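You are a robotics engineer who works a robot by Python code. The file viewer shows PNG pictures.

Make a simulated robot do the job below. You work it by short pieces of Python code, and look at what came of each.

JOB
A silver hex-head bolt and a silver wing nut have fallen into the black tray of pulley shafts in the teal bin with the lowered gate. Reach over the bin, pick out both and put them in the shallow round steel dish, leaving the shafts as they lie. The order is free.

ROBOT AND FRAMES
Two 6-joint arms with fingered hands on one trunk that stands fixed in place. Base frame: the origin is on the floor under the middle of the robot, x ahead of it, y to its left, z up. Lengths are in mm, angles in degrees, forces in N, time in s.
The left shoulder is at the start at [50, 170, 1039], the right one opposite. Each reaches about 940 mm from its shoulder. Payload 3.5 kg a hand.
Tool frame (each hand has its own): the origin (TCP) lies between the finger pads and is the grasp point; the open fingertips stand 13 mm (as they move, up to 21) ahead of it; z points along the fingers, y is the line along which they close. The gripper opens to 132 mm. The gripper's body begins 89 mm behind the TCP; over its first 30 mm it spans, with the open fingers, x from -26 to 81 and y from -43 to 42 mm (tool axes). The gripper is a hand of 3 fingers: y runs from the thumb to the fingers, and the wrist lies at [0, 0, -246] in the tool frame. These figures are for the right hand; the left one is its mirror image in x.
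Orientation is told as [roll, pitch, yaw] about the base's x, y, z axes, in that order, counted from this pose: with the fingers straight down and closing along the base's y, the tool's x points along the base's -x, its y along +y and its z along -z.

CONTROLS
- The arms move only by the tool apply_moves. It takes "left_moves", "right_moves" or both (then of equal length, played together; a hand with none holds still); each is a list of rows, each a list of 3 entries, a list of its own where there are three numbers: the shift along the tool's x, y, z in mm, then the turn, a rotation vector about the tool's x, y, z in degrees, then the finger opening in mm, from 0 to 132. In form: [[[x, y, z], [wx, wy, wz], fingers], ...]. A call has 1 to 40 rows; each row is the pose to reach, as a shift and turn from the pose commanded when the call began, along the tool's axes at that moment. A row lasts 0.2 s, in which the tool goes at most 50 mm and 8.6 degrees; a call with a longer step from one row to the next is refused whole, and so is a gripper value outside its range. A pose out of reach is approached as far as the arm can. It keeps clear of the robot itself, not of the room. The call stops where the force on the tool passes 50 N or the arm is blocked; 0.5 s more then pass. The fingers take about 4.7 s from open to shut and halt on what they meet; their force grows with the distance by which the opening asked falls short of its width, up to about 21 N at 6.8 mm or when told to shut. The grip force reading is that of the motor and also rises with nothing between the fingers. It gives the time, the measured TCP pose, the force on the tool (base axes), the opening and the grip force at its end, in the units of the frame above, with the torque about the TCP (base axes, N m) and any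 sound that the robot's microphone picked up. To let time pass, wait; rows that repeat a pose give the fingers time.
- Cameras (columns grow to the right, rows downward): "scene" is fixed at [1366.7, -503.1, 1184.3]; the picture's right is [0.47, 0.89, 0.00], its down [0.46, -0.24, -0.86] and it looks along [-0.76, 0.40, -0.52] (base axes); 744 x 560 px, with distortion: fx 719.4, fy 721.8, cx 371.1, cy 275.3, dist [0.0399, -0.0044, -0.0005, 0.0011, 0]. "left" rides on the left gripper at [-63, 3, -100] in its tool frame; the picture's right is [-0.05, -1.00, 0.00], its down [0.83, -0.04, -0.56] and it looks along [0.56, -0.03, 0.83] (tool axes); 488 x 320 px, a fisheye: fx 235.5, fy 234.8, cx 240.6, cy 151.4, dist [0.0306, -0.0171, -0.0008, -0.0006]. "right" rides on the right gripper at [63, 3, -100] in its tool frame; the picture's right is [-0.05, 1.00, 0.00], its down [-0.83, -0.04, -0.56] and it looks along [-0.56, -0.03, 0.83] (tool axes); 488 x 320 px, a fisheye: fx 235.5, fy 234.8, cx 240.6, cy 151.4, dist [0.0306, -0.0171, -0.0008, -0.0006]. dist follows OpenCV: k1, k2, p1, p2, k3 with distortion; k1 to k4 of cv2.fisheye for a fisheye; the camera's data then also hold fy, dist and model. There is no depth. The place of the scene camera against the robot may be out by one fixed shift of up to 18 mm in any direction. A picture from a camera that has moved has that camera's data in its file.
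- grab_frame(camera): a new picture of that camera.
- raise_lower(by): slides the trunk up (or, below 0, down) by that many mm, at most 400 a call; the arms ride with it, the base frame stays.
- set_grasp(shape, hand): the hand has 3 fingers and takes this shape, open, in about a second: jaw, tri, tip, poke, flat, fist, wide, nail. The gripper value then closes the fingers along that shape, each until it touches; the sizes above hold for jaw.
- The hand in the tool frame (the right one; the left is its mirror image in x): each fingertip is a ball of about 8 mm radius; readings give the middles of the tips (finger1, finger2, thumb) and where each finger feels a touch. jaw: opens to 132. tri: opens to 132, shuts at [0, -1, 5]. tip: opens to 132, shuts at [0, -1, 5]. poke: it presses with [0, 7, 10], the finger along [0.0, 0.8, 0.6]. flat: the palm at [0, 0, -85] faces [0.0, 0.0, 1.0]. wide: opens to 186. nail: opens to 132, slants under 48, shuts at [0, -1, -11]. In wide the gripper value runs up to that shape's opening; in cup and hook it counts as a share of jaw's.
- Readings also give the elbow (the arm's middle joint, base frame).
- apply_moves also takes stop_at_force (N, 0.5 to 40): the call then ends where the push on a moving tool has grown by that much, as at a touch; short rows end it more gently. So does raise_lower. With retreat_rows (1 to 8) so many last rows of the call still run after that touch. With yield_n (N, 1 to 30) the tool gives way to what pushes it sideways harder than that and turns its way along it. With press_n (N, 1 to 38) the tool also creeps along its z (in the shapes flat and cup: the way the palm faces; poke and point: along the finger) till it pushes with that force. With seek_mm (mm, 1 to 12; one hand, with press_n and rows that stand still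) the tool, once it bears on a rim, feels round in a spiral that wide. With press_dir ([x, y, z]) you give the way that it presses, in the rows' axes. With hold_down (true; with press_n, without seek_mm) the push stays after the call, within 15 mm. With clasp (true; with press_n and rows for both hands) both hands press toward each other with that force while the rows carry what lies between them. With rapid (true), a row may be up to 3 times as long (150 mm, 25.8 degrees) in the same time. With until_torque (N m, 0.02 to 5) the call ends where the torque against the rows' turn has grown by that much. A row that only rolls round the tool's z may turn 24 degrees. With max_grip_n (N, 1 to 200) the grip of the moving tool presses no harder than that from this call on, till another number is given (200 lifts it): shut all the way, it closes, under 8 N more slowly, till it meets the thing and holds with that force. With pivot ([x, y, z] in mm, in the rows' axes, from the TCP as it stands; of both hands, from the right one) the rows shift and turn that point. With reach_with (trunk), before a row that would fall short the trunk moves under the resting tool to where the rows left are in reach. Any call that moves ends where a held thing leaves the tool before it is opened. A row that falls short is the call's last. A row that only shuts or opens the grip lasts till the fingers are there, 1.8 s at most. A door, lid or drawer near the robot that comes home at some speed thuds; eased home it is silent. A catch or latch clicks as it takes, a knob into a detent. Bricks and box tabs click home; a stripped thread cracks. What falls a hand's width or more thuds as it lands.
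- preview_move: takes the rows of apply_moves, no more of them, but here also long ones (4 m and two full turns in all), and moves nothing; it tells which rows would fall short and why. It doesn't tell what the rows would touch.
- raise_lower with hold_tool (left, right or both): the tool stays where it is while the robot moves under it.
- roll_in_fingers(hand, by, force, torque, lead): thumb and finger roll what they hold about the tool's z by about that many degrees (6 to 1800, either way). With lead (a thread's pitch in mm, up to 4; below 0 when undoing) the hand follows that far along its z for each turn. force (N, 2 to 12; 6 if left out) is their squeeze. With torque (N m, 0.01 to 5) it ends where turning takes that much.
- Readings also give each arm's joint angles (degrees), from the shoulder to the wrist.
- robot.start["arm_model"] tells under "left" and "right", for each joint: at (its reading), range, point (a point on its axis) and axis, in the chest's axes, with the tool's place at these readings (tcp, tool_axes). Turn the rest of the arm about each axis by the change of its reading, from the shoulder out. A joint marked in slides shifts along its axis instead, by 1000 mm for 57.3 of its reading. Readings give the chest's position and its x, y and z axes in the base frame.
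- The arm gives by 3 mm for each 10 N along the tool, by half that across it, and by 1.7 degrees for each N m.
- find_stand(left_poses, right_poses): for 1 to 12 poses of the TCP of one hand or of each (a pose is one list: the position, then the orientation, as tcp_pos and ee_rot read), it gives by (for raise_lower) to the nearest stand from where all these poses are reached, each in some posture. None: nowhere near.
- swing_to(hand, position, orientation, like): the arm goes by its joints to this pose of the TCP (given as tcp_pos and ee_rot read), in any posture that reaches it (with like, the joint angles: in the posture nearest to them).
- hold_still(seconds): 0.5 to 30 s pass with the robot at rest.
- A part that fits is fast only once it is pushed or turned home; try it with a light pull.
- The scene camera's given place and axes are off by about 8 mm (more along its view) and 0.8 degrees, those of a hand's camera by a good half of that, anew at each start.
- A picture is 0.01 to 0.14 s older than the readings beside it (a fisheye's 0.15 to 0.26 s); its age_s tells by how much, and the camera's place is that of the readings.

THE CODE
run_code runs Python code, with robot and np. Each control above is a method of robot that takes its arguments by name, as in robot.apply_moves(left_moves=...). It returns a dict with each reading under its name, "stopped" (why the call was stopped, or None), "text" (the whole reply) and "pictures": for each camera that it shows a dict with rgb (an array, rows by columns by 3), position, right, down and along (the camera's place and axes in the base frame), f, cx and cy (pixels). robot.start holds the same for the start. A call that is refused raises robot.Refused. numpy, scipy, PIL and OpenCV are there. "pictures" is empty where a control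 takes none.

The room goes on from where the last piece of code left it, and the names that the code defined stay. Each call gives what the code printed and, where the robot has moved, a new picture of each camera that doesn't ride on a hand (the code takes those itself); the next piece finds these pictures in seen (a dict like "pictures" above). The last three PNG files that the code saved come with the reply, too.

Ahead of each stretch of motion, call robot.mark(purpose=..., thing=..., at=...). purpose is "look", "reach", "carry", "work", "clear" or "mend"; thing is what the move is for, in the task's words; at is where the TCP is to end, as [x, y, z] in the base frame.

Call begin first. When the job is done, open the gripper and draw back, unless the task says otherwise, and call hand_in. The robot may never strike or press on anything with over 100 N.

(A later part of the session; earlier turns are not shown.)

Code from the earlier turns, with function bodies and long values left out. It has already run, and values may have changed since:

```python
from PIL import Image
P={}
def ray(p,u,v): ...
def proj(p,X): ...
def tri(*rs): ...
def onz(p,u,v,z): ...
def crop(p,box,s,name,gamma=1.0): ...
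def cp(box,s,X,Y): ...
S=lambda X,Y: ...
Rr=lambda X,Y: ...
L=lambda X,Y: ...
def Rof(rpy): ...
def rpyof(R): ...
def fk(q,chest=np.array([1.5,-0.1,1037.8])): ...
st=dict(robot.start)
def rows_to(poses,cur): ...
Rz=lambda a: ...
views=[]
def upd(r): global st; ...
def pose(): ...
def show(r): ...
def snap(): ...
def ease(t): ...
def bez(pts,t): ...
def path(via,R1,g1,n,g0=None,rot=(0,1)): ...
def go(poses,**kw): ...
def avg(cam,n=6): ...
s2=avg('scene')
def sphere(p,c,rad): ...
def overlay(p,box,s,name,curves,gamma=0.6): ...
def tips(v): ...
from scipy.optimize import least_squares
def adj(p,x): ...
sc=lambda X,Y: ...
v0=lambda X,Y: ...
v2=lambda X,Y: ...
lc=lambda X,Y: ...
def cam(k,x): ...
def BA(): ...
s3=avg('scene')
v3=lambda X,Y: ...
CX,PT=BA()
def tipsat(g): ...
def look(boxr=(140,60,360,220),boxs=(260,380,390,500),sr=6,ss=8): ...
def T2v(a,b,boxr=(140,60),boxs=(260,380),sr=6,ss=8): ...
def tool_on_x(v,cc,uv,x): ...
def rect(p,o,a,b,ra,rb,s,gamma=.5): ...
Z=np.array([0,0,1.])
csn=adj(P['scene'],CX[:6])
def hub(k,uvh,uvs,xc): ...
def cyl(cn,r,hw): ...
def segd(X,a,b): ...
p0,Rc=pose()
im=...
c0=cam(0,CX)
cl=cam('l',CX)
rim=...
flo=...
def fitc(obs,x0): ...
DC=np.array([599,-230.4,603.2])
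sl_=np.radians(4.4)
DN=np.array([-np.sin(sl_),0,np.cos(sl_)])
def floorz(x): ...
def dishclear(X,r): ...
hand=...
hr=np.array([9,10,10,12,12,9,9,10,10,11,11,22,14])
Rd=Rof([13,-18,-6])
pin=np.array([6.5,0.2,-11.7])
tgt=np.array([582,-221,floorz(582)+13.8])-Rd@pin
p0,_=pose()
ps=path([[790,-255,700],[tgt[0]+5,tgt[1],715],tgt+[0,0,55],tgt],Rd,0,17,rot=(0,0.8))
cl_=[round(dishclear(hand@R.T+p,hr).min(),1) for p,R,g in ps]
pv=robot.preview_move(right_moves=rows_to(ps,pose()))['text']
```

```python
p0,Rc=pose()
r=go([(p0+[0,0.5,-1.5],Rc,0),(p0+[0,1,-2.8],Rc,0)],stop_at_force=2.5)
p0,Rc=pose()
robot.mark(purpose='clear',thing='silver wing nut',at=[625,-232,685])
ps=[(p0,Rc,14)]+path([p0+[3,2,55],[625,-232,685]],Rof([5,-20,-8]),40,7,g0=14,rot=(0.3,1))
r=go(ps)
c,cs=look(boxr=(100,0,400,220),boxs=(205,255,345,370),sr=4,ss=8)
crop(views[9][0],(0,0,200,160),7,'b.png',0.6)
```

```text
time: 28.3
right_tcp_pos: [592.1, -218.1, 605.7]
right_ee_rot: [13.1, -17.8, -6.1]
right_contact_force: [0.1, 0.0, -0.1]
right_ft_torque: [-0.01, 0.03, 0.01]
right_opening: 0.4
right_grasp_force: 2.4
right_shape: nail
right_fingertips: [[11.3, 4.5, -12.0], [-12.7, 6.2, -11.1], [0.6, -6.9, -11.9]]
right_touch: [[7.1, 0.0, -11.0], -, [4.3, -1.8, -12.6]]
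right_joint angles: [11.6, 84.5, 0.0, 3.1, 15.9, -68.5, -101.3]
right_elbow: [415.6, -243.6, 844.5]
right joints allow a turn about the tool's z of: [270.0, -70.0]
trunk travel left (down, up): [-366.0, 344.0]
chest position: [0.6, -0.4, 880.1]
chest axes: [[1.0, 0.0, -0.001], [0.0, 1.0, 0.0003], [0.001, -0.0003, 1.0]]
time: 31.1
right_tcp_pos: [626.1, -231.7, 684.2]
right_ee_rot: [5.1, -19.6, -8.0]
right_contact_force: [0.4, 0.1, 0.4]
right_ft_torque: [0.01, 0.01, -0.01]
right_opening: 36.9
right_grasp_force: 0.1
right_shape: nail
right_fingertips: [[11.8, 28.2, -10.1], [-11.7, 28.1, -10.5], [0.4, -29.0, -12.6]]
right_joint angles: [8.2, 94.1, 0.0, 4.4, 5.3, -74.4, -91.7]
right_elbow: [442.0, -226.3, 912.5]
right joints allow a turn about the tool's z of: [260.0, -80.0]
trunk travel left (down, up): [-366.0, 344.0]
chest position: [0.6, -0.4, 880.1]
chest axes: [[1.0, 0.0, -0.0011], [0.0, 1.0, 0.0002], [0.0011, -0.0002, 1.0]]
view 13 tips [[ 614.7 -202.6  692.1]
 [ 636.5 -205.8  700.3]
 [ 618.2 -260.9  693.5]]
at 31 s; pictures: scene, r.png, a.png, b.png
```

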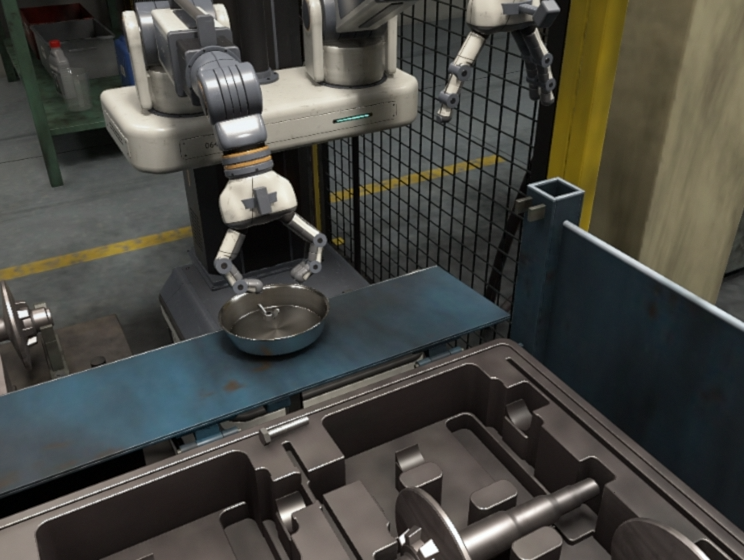

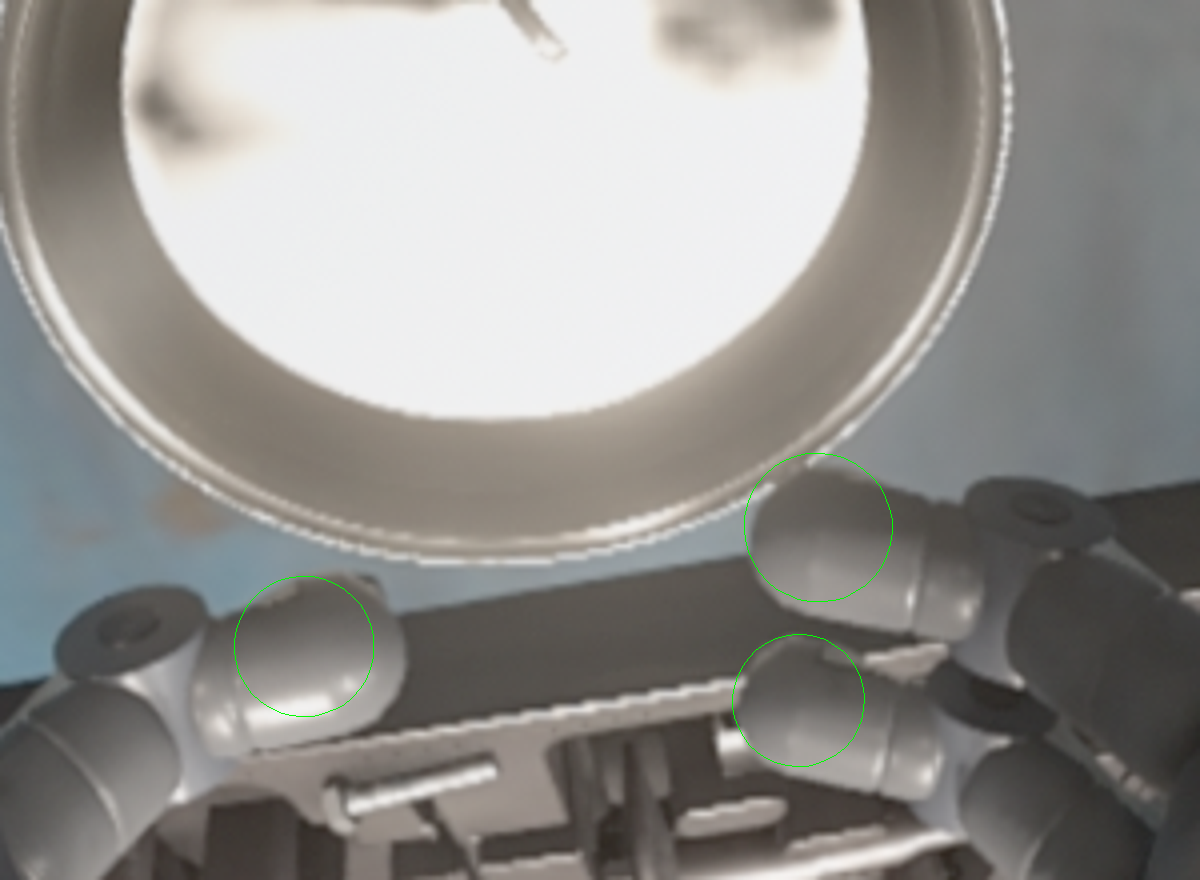

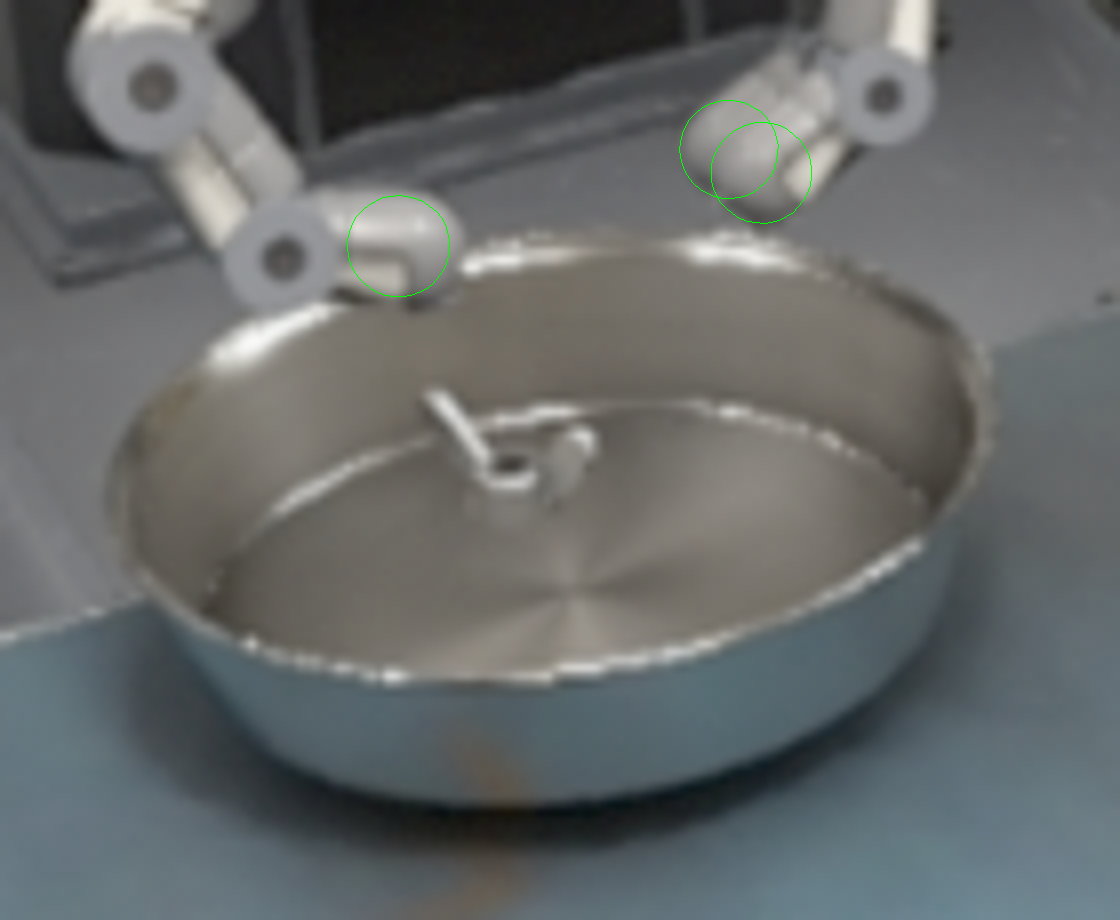

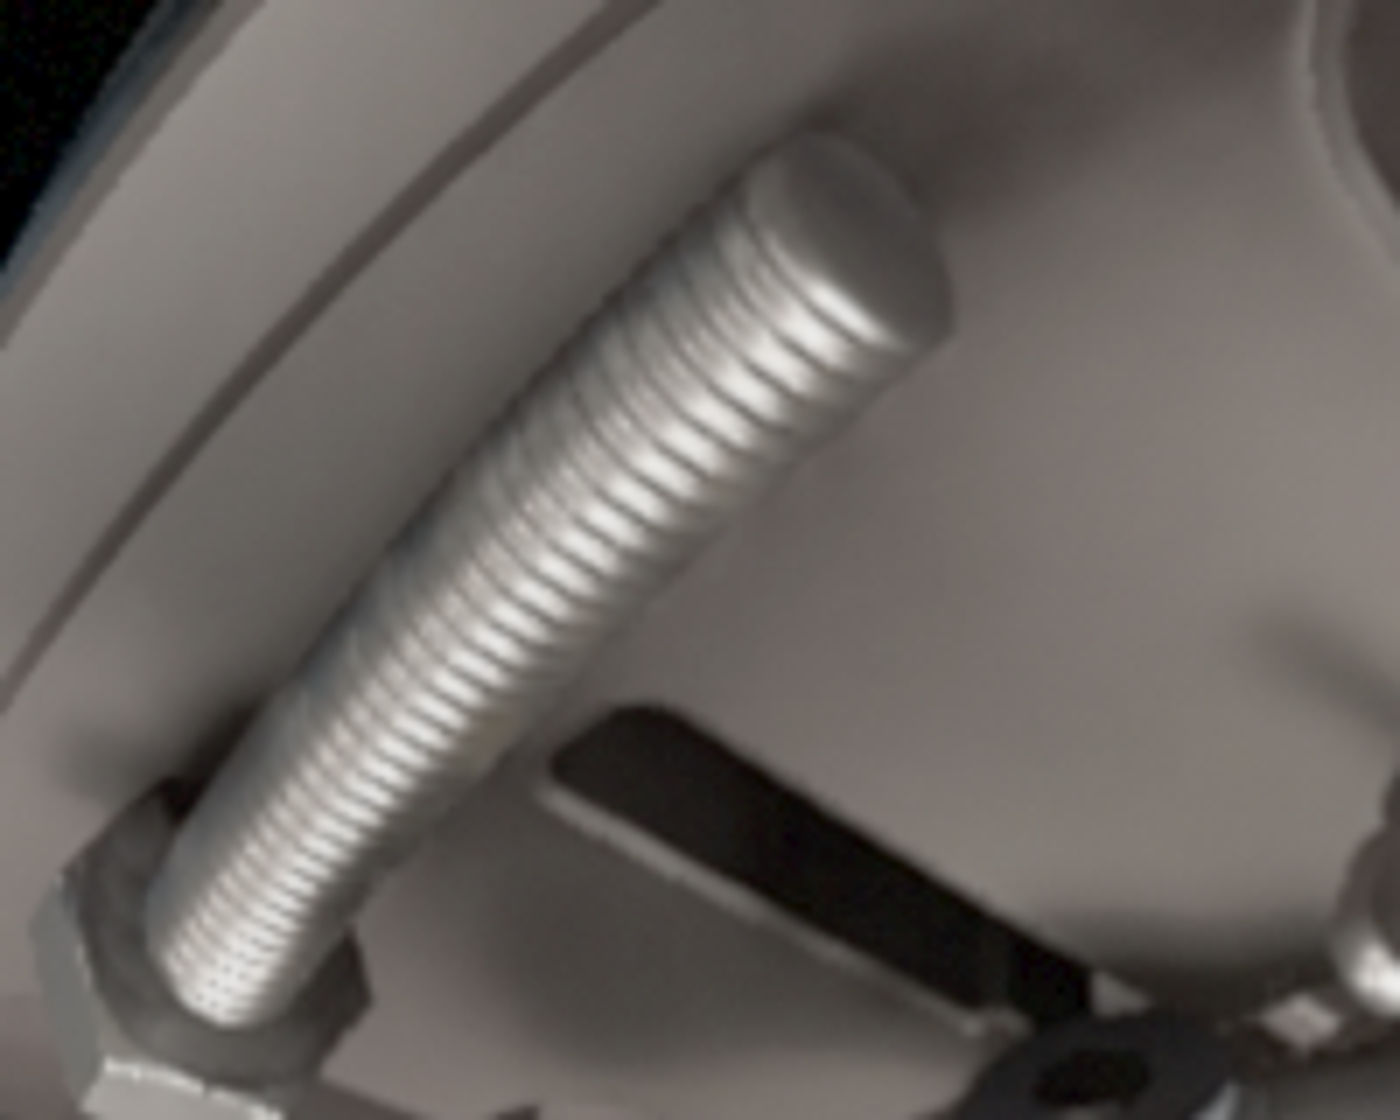

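```python
sN=adj(avg('scene',4),CX[:6])
box=(230,400,350,480)
ims=[np.array(Image.fromarray((255*(q['rgb']/255.)**.7).astype(np.uint8)).crop(box).resize((720,480),Image.BICUBIC)) for q in (P['scene'],s2,s3,sN)]
Image.fromarray(np.vstack([np.hstack(ims[:2]),np.hstack(ims[2:])])).save('b.png')
crop(sN,(245,405,325,460),16,'a.png',0.7)
c3=cam(3,CX); c9=cam(9,CX); c5=cam(5,CX)
Xa=np.array([1.,0,0]);Ya=np.array([0,1.,0])
Image.fromarray(np.vstack([np.hstack([rect(q,np.array([800,-300,610.7]),Ya,-Xa,(-70,70),(-65,35),5) for q in qq]) for qq in [(sN,c3),(cam(2,CX),c9)]])).save('r.png')
```

```text
at 31 s; pictures: b.png, a.png, r.png
```

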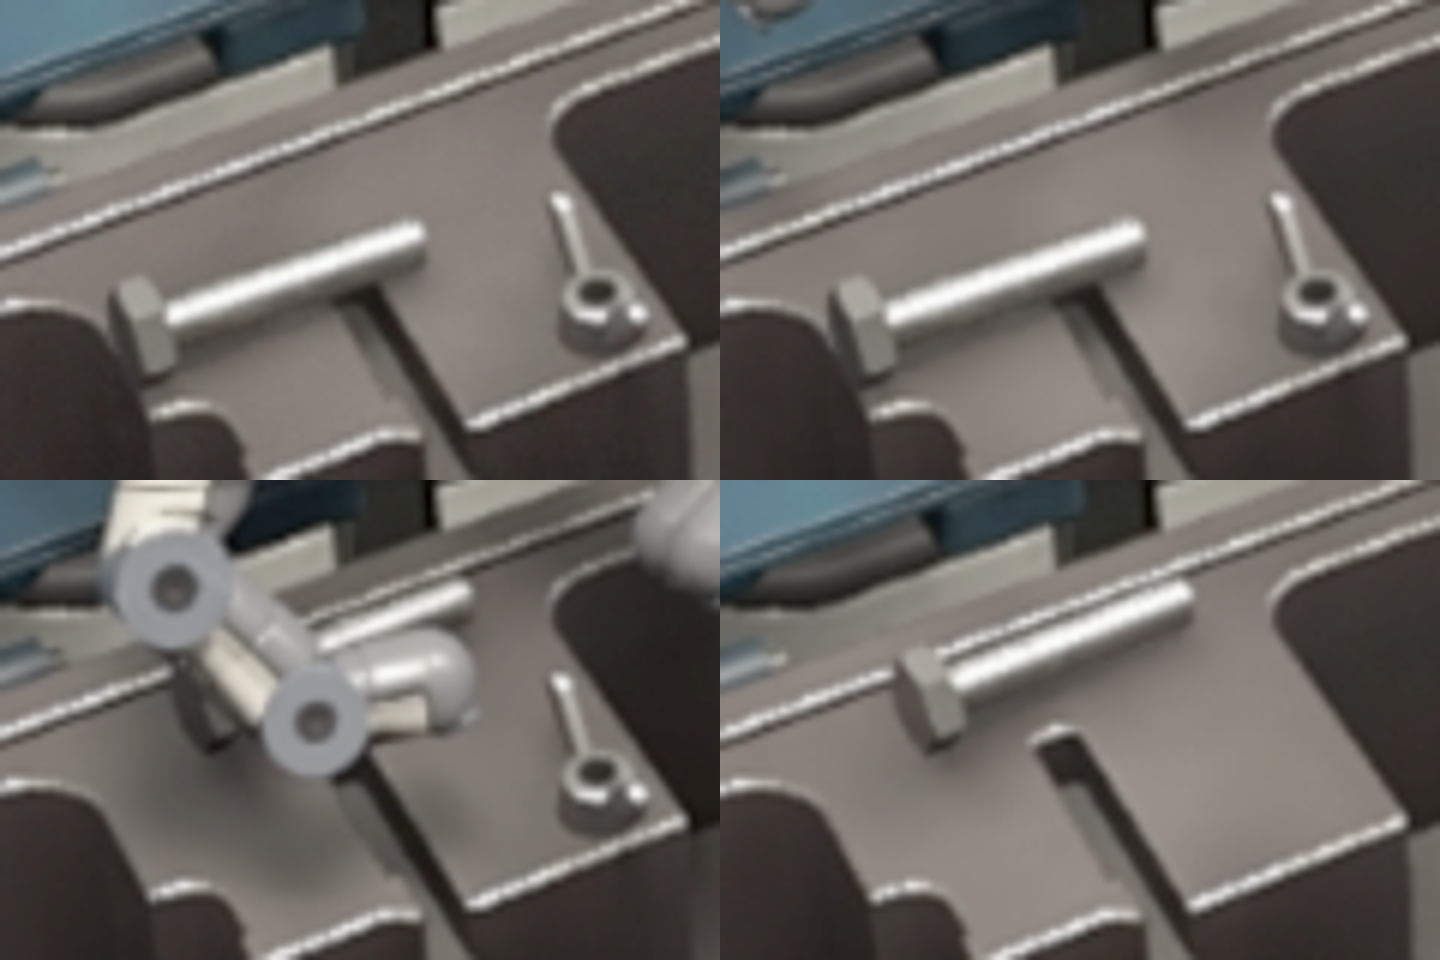

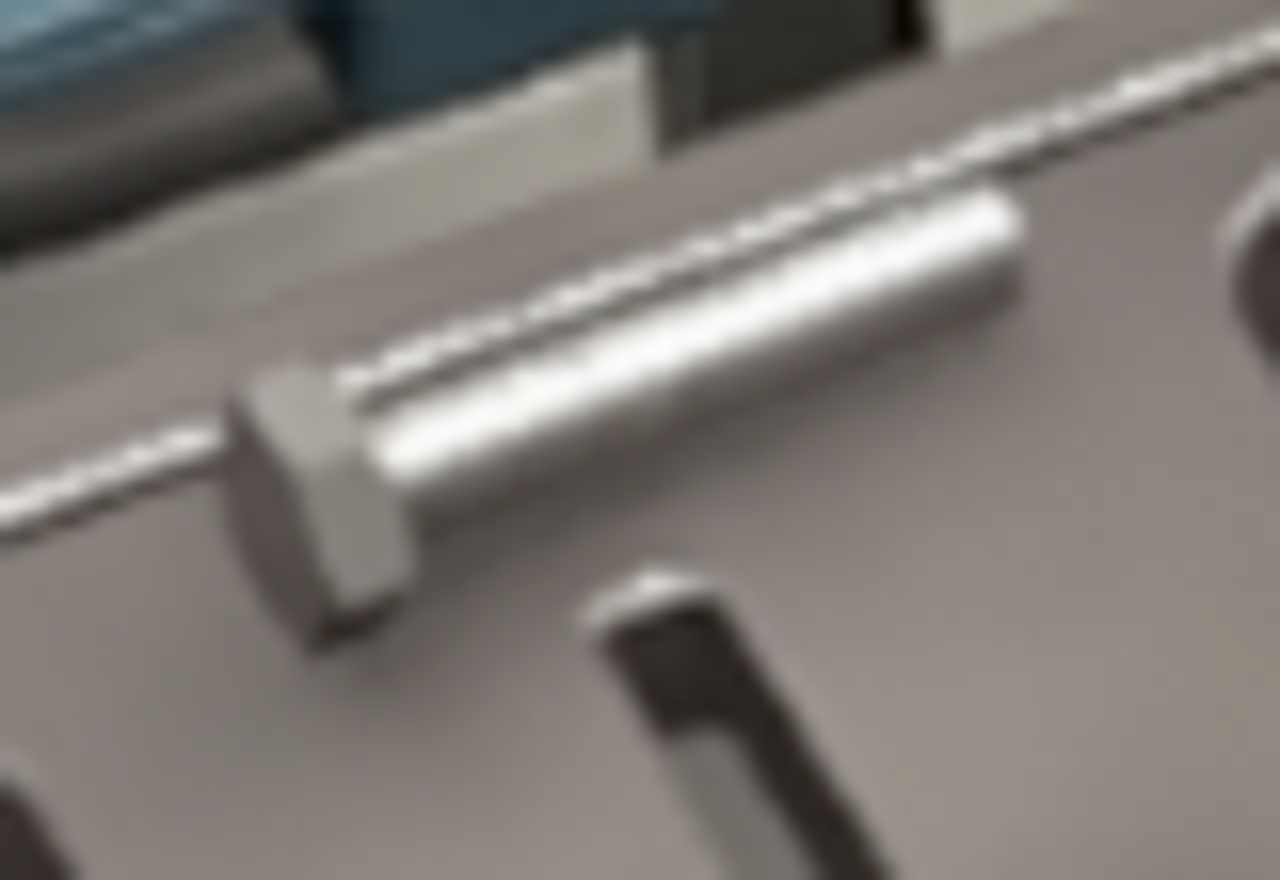

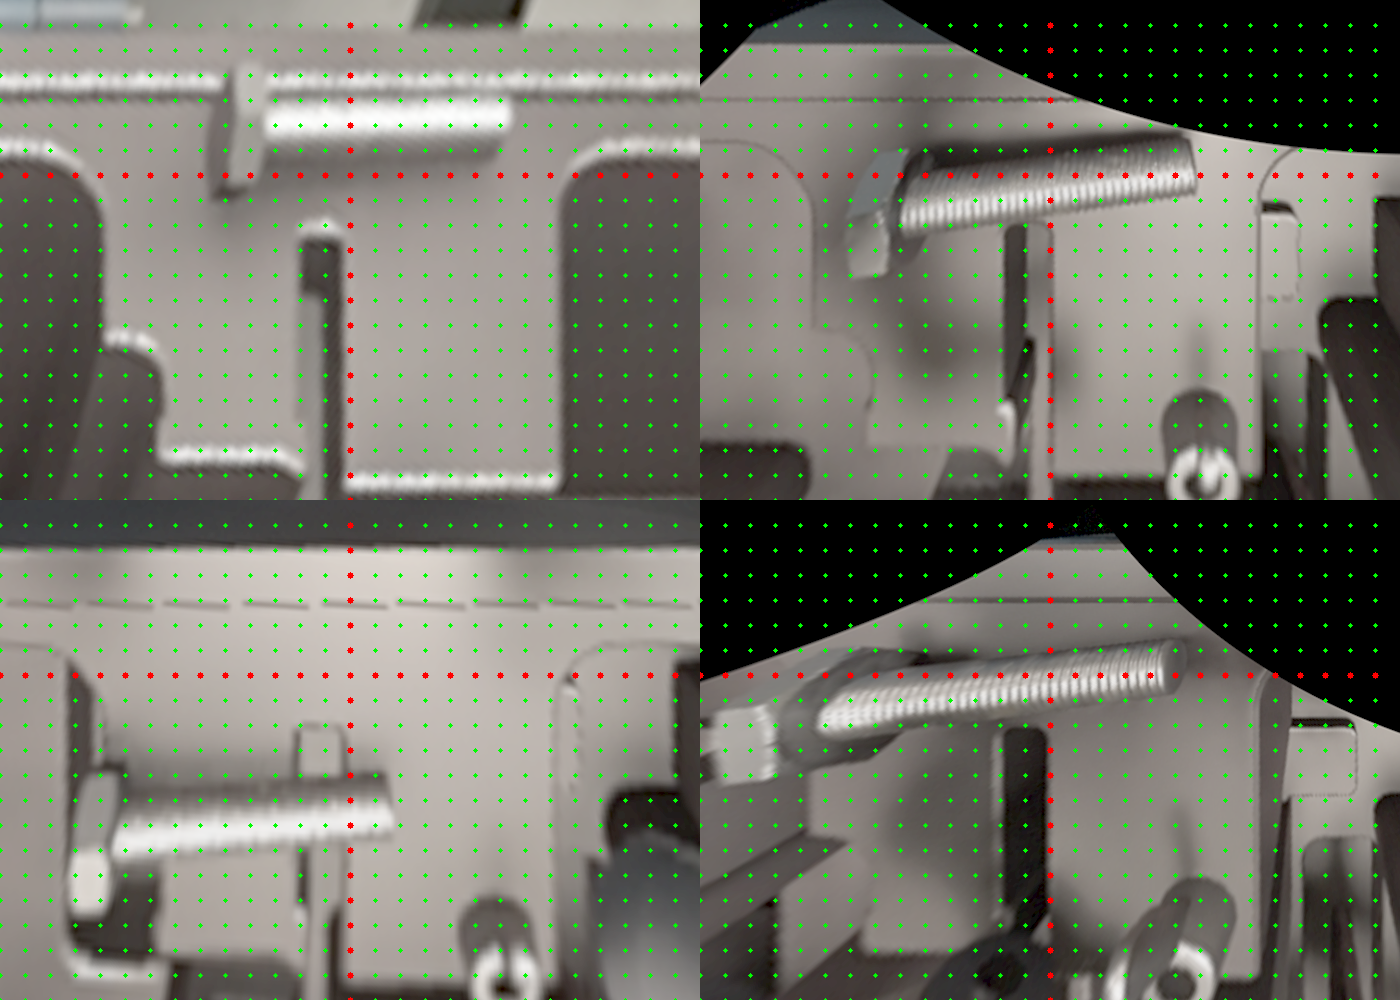

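```python
bt,e=tri(ray(c9,*cp((0,0),7,850,240)),ray(sN,*cp((245,405),16,1008,250)),ray(c3,*cp((0,0),3,646,42))); print(bt,e)
print(tri(ray(c3,*cp((0,0),3,241,243)),ray(c9,*cp((0,0),7,108,1060)),ray(sN,*cp((245,405),16,322,362))))
bh=onz(sN,*cp((245,405),16,278,525),619.6); print(bh,np.linalg.norm(bh-bt))
def boltcurves(p,bt,bh,r=5,af=17,k=6.4):
    ax=(bt-bh)/np.linalg.norm(bt-bh); u=np.cross(ax,Z);u/=np.linalg.norm(u);w=np.cross(u,ax)
    ring=lambda cn,rr,n: cn+rr*(np.outer(np.cos(np.linspace(0,2*np.pi,n)),u)+np.outer(np.sin(np.linspace(0,2*np.pi,n)),w))
    return [proj(p,x) for x in [ring(bt,r,30),ring(bh+k*ax,r,30),ring(bh,af/3**.5,7),ring(bh+k*ax,af/3**.5,7)]]
overlay(sN,(245,405,325,460),12,'a.png',boltcurves(sN,bt,bh))
overlay(c3,(50,0,240,110),6,'r.png',boltcurves(c3,bt,bh))
overlay(c9,(0,0,200,190),5,'b.png',boltcurves(c9,bt,bh))
```

```text
[ 795.4 -272.1  615.1] [1.1, 0.8, 0.6]
(array([ 796.2, -323.1,  628.4]), [1.4, 1.2, 0.8])
[ 800.9 -328.   619.6] 56.32724284829469
at 31 s; pictures: a.png, r.png, b.png
```

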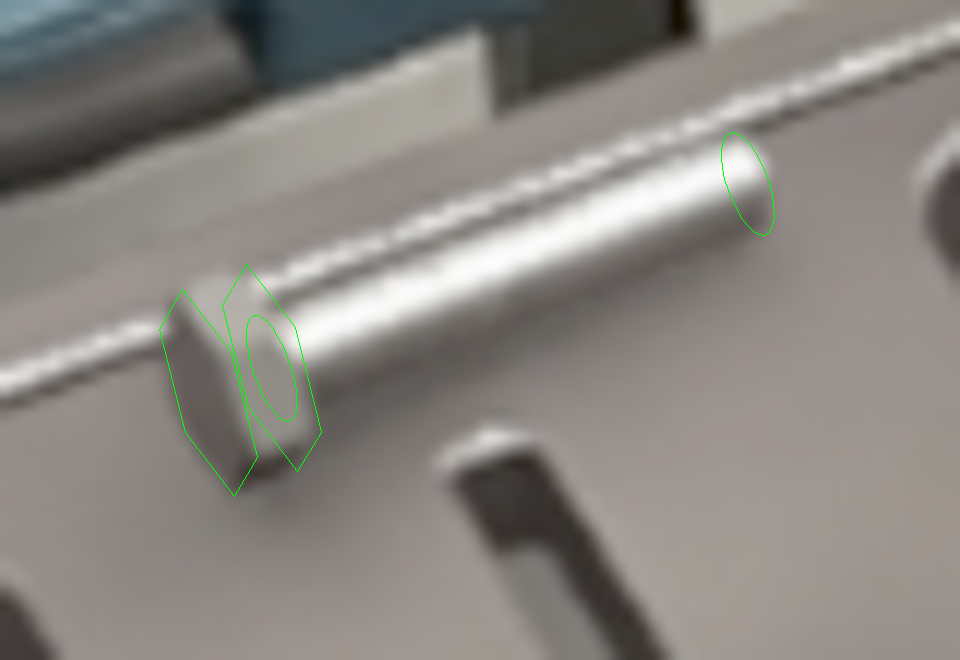

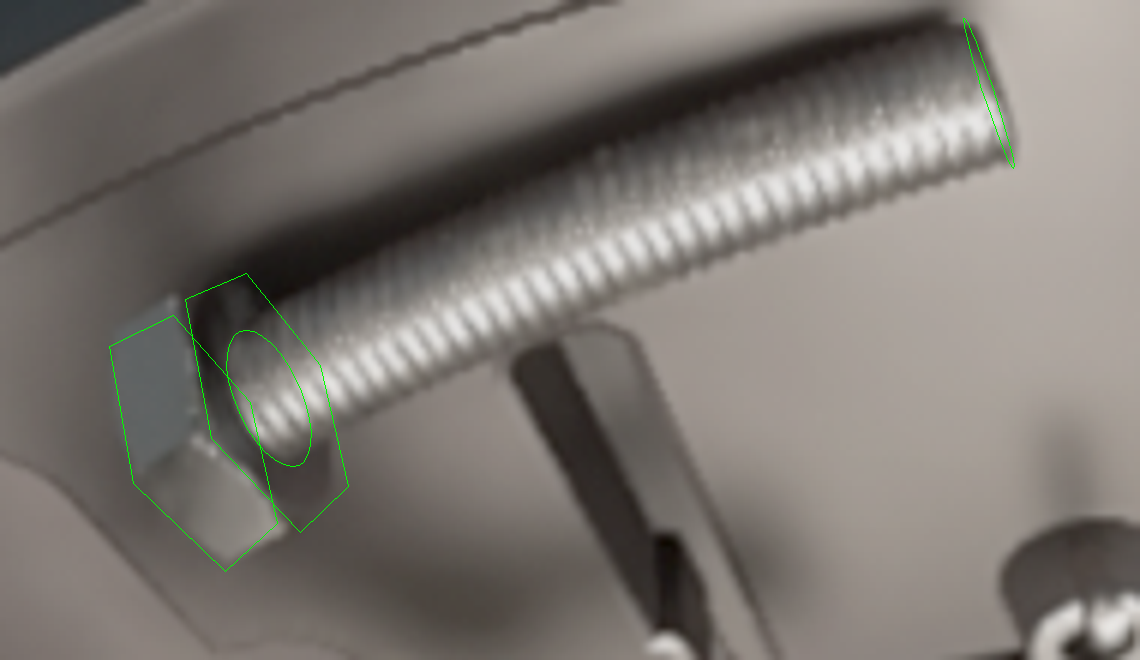

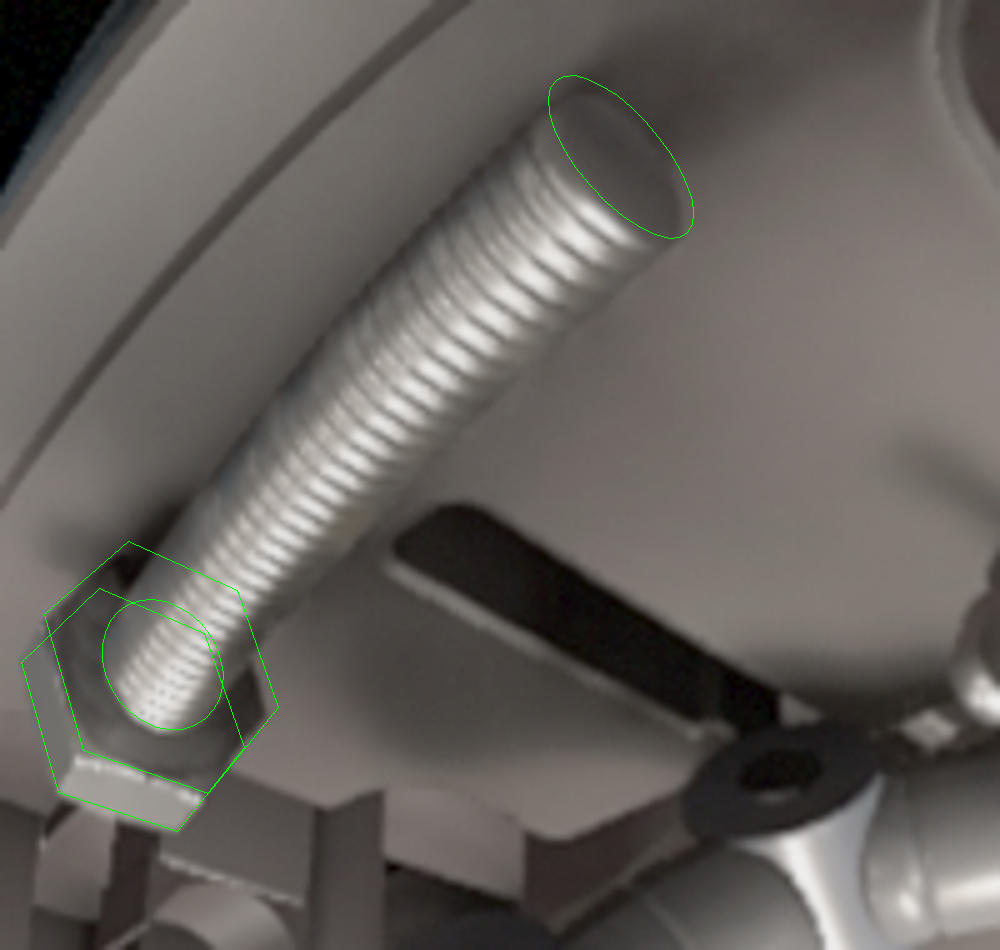

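```python
bt=np.array([795.2,-272.2,615.3]); bh=np.array([800.4,-328,619.3])
Rb=Rof([1.3,-17.5,-4]); mid=(bt+bh)/2
fin=np.array([mid[0],mid[1],610.7+9.5])-Rb@[6,-0.5,12]; print(fin)
robot.mark(purpose='reach',thing='silver hex-head bolt',at=list(map(float,fin)))
r=upd(robot.set_grasp(shape='jaw',hand='right'))
hov=fin+[-2,0,24]
ps=path([[740,-290,695],hov+[-8,0,25],hov],Rb,65,12); ps+=[ps[-1]]
print(robot.preview_move(right_moves=rows_to(ps+[(fin+[2,0,-3],Rb,65)],pose()))['text'])
r=go(ps)
c,cs=look(boxr=(110,20,390,220),boxs=(220,360,350,470),sr=5,ss=9)
```

```text
[ 799.9 -300.   633.5]
every row is in reach
right fingertips at the last pose, as now bent (base frame): [[797.0, -228.0, 625.0], [820.0, -230.0, 632.0], [799.0, -375.0, 628.0]]
time: 34.8
right_tcp_pos: [798.7, -300.2, 659.8]
right_ee_rot: [1.2, -17.7, -4.0]
right_contact_force: [0.9, 0.2, 0.0]
right_ft_torque: [-0.02, -0.01, 0.03]
right_opening: 65.4
right_grasp_force: 0.0
right_shape: jaw
right_fingertips: [[12.4, 39.6, 5.2], [-12.7, 39.7, 4.8], [-0.2, -41.9, 4.2]]
right_joint angles: [11.0, 91.2, 0.0, 15.2, 3.5, -73.8, -97.7]
right_elbow: [623.4, -282.5, 893.2]
right joints allow a turn about the tool's z of: [270.0, -70.0]
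trunk travel left (down, up): [-366.0, 344.0]
chest position: [0.8, -0.5, 880.1]
chest axes: [[1.0, 0.0, -0.0013], [0.0, 1.0, 0.0003], [0.0013, -0.0003, 1.0]]
view 14 tips [[ 791.  -259.9  651.9]
 [ 814.7 -261.4  659.9]
 [ 797.5 -342.   655. ]]
at 35 s; pictures: scene, r.png, a.png
```

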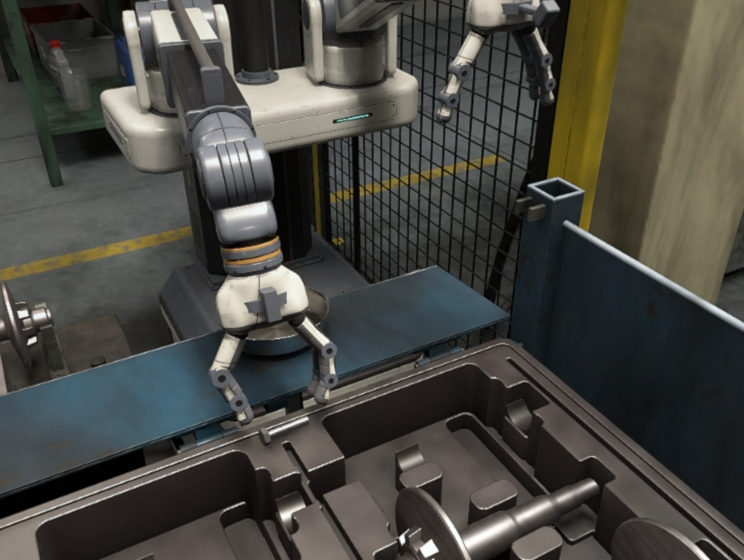

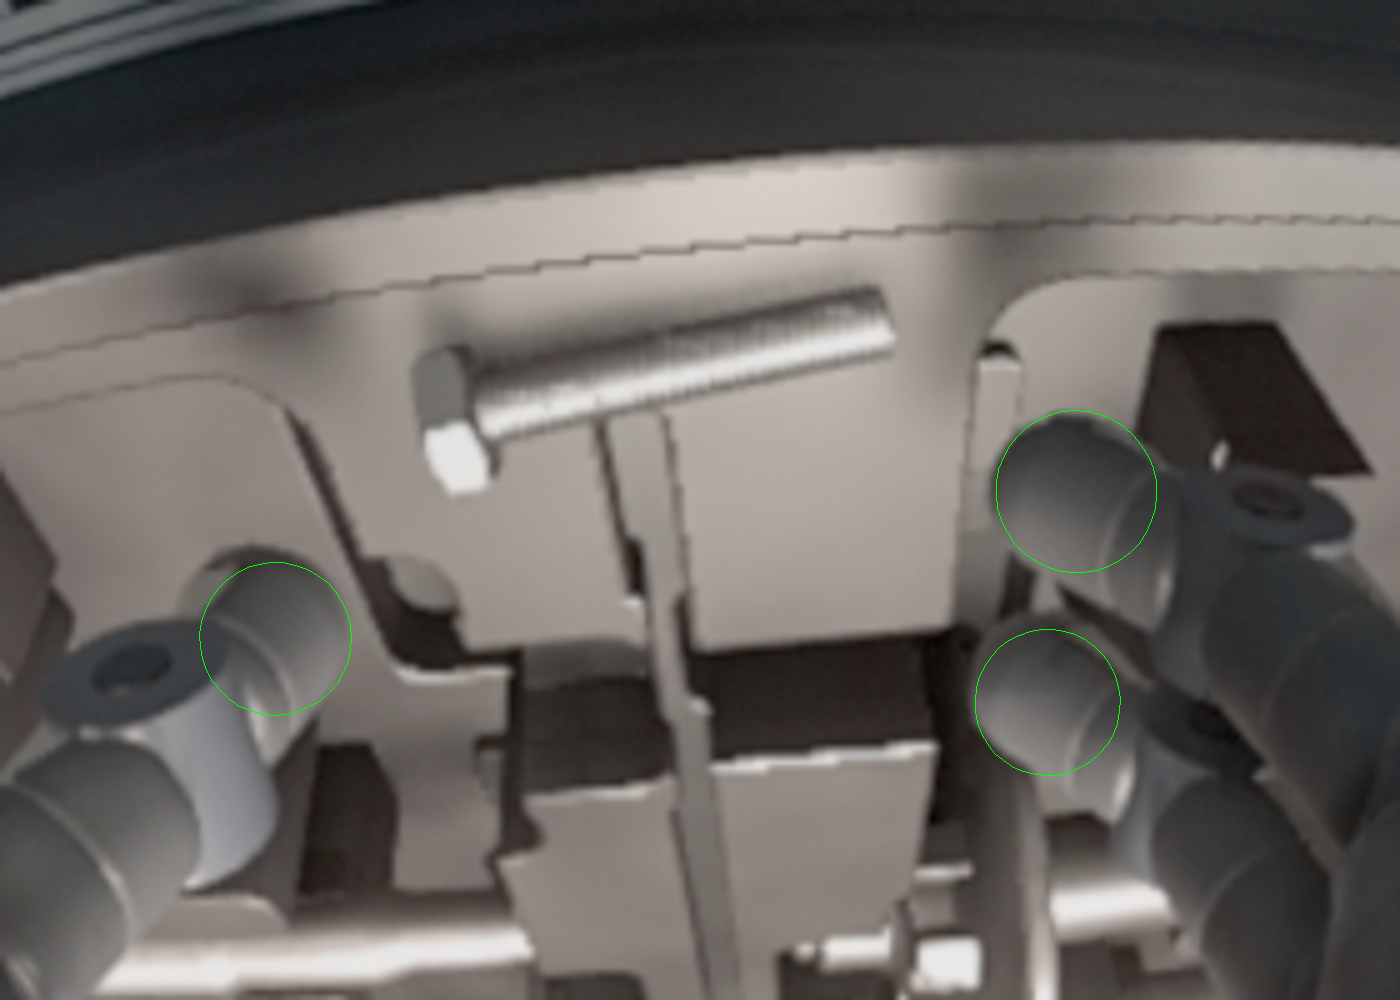

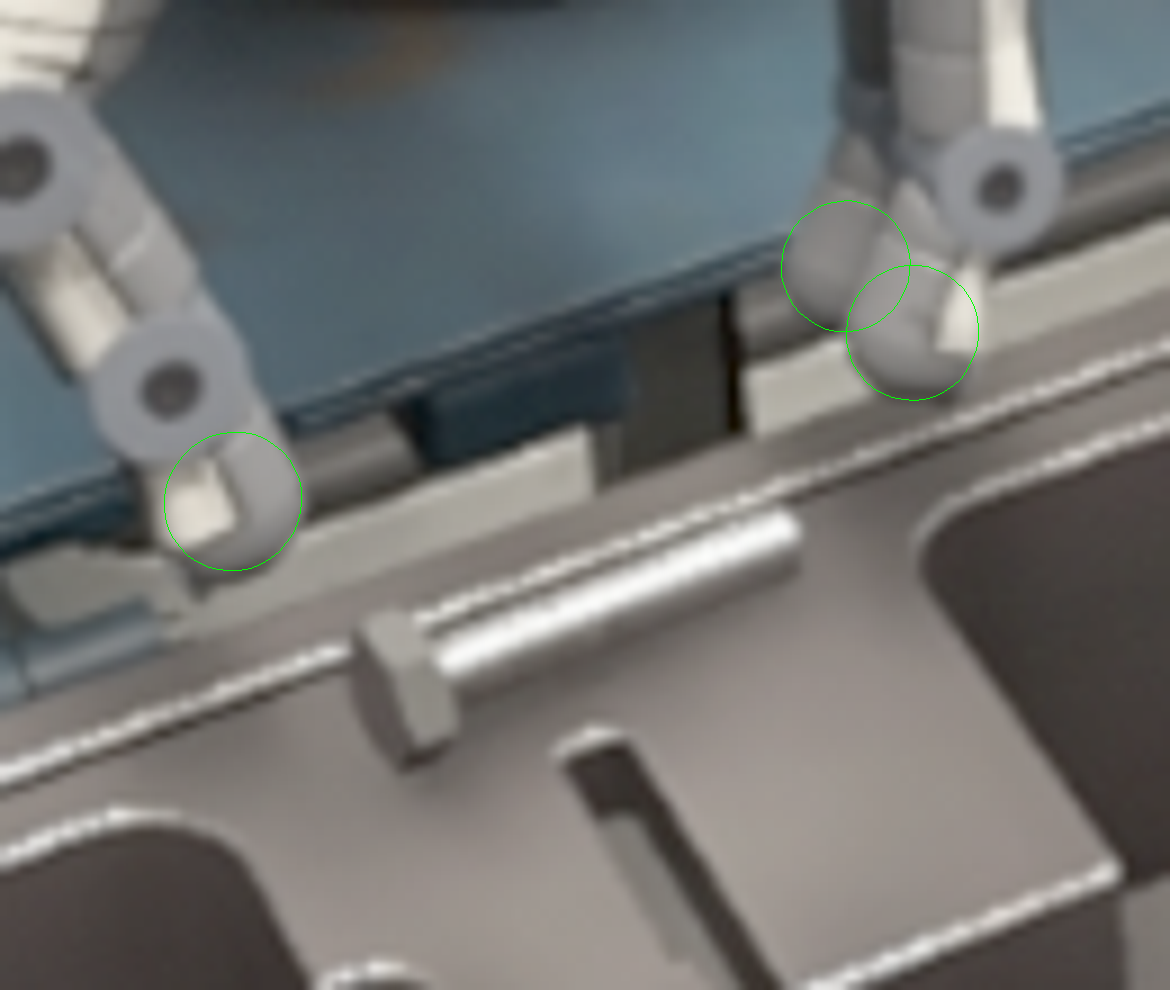

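```python
kw=dict(boxr=(110,20),boxs=(220,360),sr=5,ss=9)
b1,e1=T2v((886,318),(793,545),**kw); h1,e2=T2v((456,418),(404,688),**kw); print(b1,e1,h1,e2)
assert np.linalg.norm(b1-bt)<3
bt=(bt+b1)/2; ax=(bt-bh)/np.linalg.norm(bt-bh)
Rb=Rof([1.2,-16.8,-3.8])
f1=np.array([*(bt+8*ax)[:2],610.7+8.5])
fin=f1-Rb@[12,35.6,5]; print(fin,fin+Rb@[0,-36.8,4])
robot.mark(purpose='reach',thing='silver hex-head bolt',at=list(map(float,fin)))
ps=path([fin+[0,0,18],fin+[0,0,5]],Rb,65,5)
ps+=[(fin+[0,0,z],Rb,65) for z in [3.6,2.4,1.4,0.5,-0.3,-1.1,-1.9,-2.7,-3.5]]
r=go(ps,stop_at_force=2.5)
c,cs=look(boxr=(120,60,380,200),boxs=(230,385,345,470),sr=5,ss=10)
```

```text
[ 795.5 -271.9  614.5] [0.6, 0.6] [ 800.1 -325.5  619.5] [0.7, 0.7]
[ 802.5 -300.4  626.7] [ 801.5 -337.1  622.2]
time: 37.9
right_tcp_pos: [801.8, -299.3, 628.8]
right_ee_rot: [1.0, -16.9, -3.8]
right_contact_force: [0.5, 0.1, 0.2]
right_ft_torque: [0.02, -0.05, -0.01]
right_opening: 65.6
right_grasp_force: 0.1
right_shape: jaw
right_fingertips: [[12.2, 40.7, 5.3], [-12.7, 39.7, 4.8], [-0.2, -41.9, 4.2]]
right_joint angles: [10.8, 88.7, 0.0, 15.6, 3.2, -72.0, -97.6]
right_elbow: [629.1, -280.3, 866.5]
right joints allow a turn about the tool's z of: [270.0, -70.0]
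trunk travel left (down, up): [-367.0, 343.0]
chest position: [0.8, -0.5, 880.1]
chest axes: [[1.0, 0.0, -0.0012], [0.0, 1.0, 0.0003], [0.0012, -0.0003, 1.0]]
stopped in row 11 (right hand): the force on the tool changed by as much as was asked; the commanded pose now lies on the row's line, as far along as the tool got
view 15 tips [[ 794.2 -257.9  620.9]
 [ 817.8 -260.5  628.6]
 [ 800.6 -341.1  624.1]]
at 38 s; pictures: scene, r.png, a.png
```

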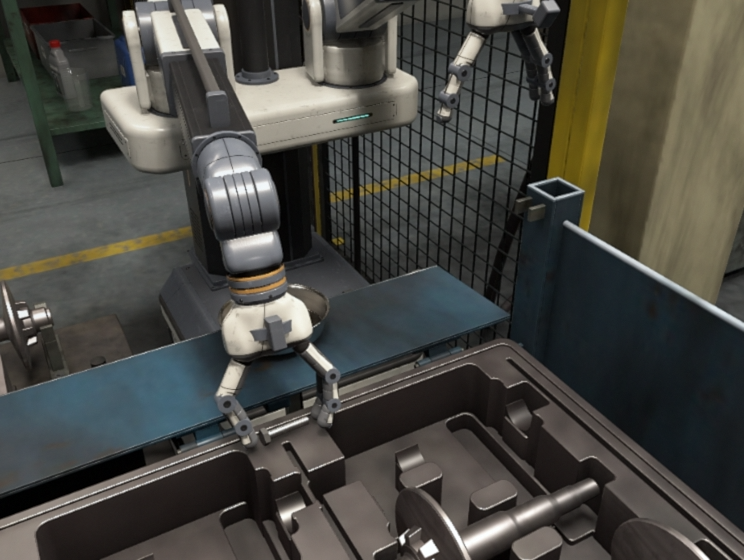

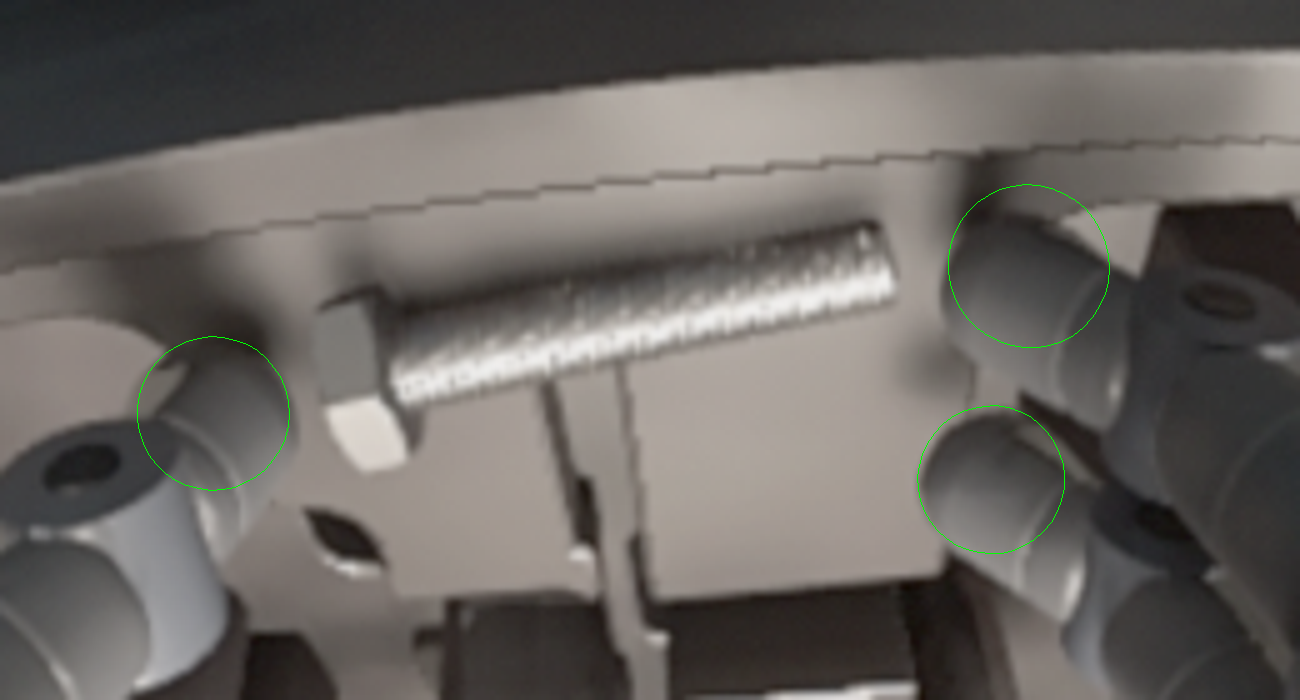

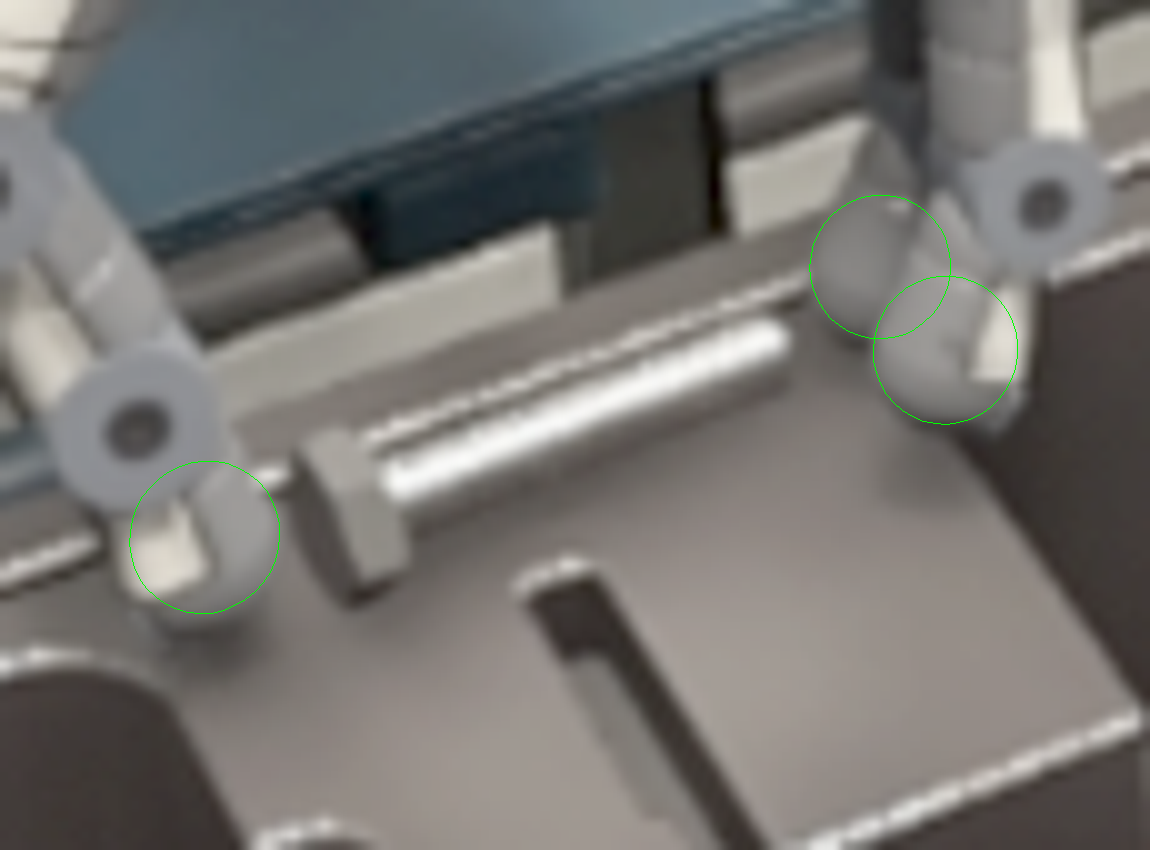

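```python
kw=dict(boxr=(120,60),boxs=(230,385),sr=5,ss=10)
print('f1',T2v((1022,292),(885,268),**kw),'tip',T2v((888,260),(782,355),**kw),'th',T2v((213,415),(203,540),**kw))
p0,Rc=pose(); F=p0+Rc@[12,36,5]
def pz(s,dz):
    R=Rof(np.array(st['right_ee_rot'])+[1.3*s,0,0]); return F+[0,-0.8*s,dz]-R@[12,36,5],R
ps=[(*pz(.5,-.5),61),(*pz(1,-1.0),58),(*pz(1,-1.4),47),(*pz(1,-1.4),47),(*pz(1,-1.4),47)]
r=go(ps,max_grip_n=6)
c,cs=look(boxr=(120,60,380,200),boxs=(230,385,345,470),sr=5,ss=10)
p0,Rc=pose(); print([None if t is None else p0+Rc@t for t in st['right_touch']])
```

```text
f1 (array([ 796.2, -258.5,  622.4]), [0.3, 0.3]) tip (array([ 796.5, -271.3,  615.7]), [0.3, 0.3]) th (array([ 800.9, -341.3,  624.1]), [0.1, 0.1])
time: 39.3
right_tcp_pos: [802.3, -302.3, 627.7]
right_ee_rot: [2.6, -16.8, -3.8]
right_contact_force: [0.0, -0.2, 3.1]
right_mean force: [-0.19, 0.66, 3.12]
right_ft_torque: [0.14, 0.0, 0.01]
right_opening: 48.5
right_grasp_force: 6.2
right_shape: jaw
right_fingertips: [[12.0, 35.8, 5.0], [-11.7, 27.0, 4.8], [-0.4, -33.3, 4.0]]
right_touch: [[12.6, 33.6, 9.4], -, [1.0, -26.5, 4.2]]
right_joint angles: [11.4, 88.6, 0.0, 15.7, 4.8, -72.4, -98.8]
right_elbow: [632.8, -284.1, 867.7]
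right joints allow a turn about the tool's z of: [270.0, -70.0]
trunk travel left (down, up): [-367.0, 343.0]
chest position: [0.6, -0.4, 880.1]
chest axes: [[1.0, 0.0, -0.001], [0.0, 1.0, 0.0002], [0.001, -0.0002, 1.0]]
view 16 tips [[ 794.2 -265.7  621. ]
 [ 816.3 -276.   627.7]
 [ 802.1 -335.4  622.5]]
[array([ 794.8, -267.7,  616.5]), None, array([ 801.2, -328.6,  622.2])]
at 39 s; pictures: scene, r.png, a.png
```

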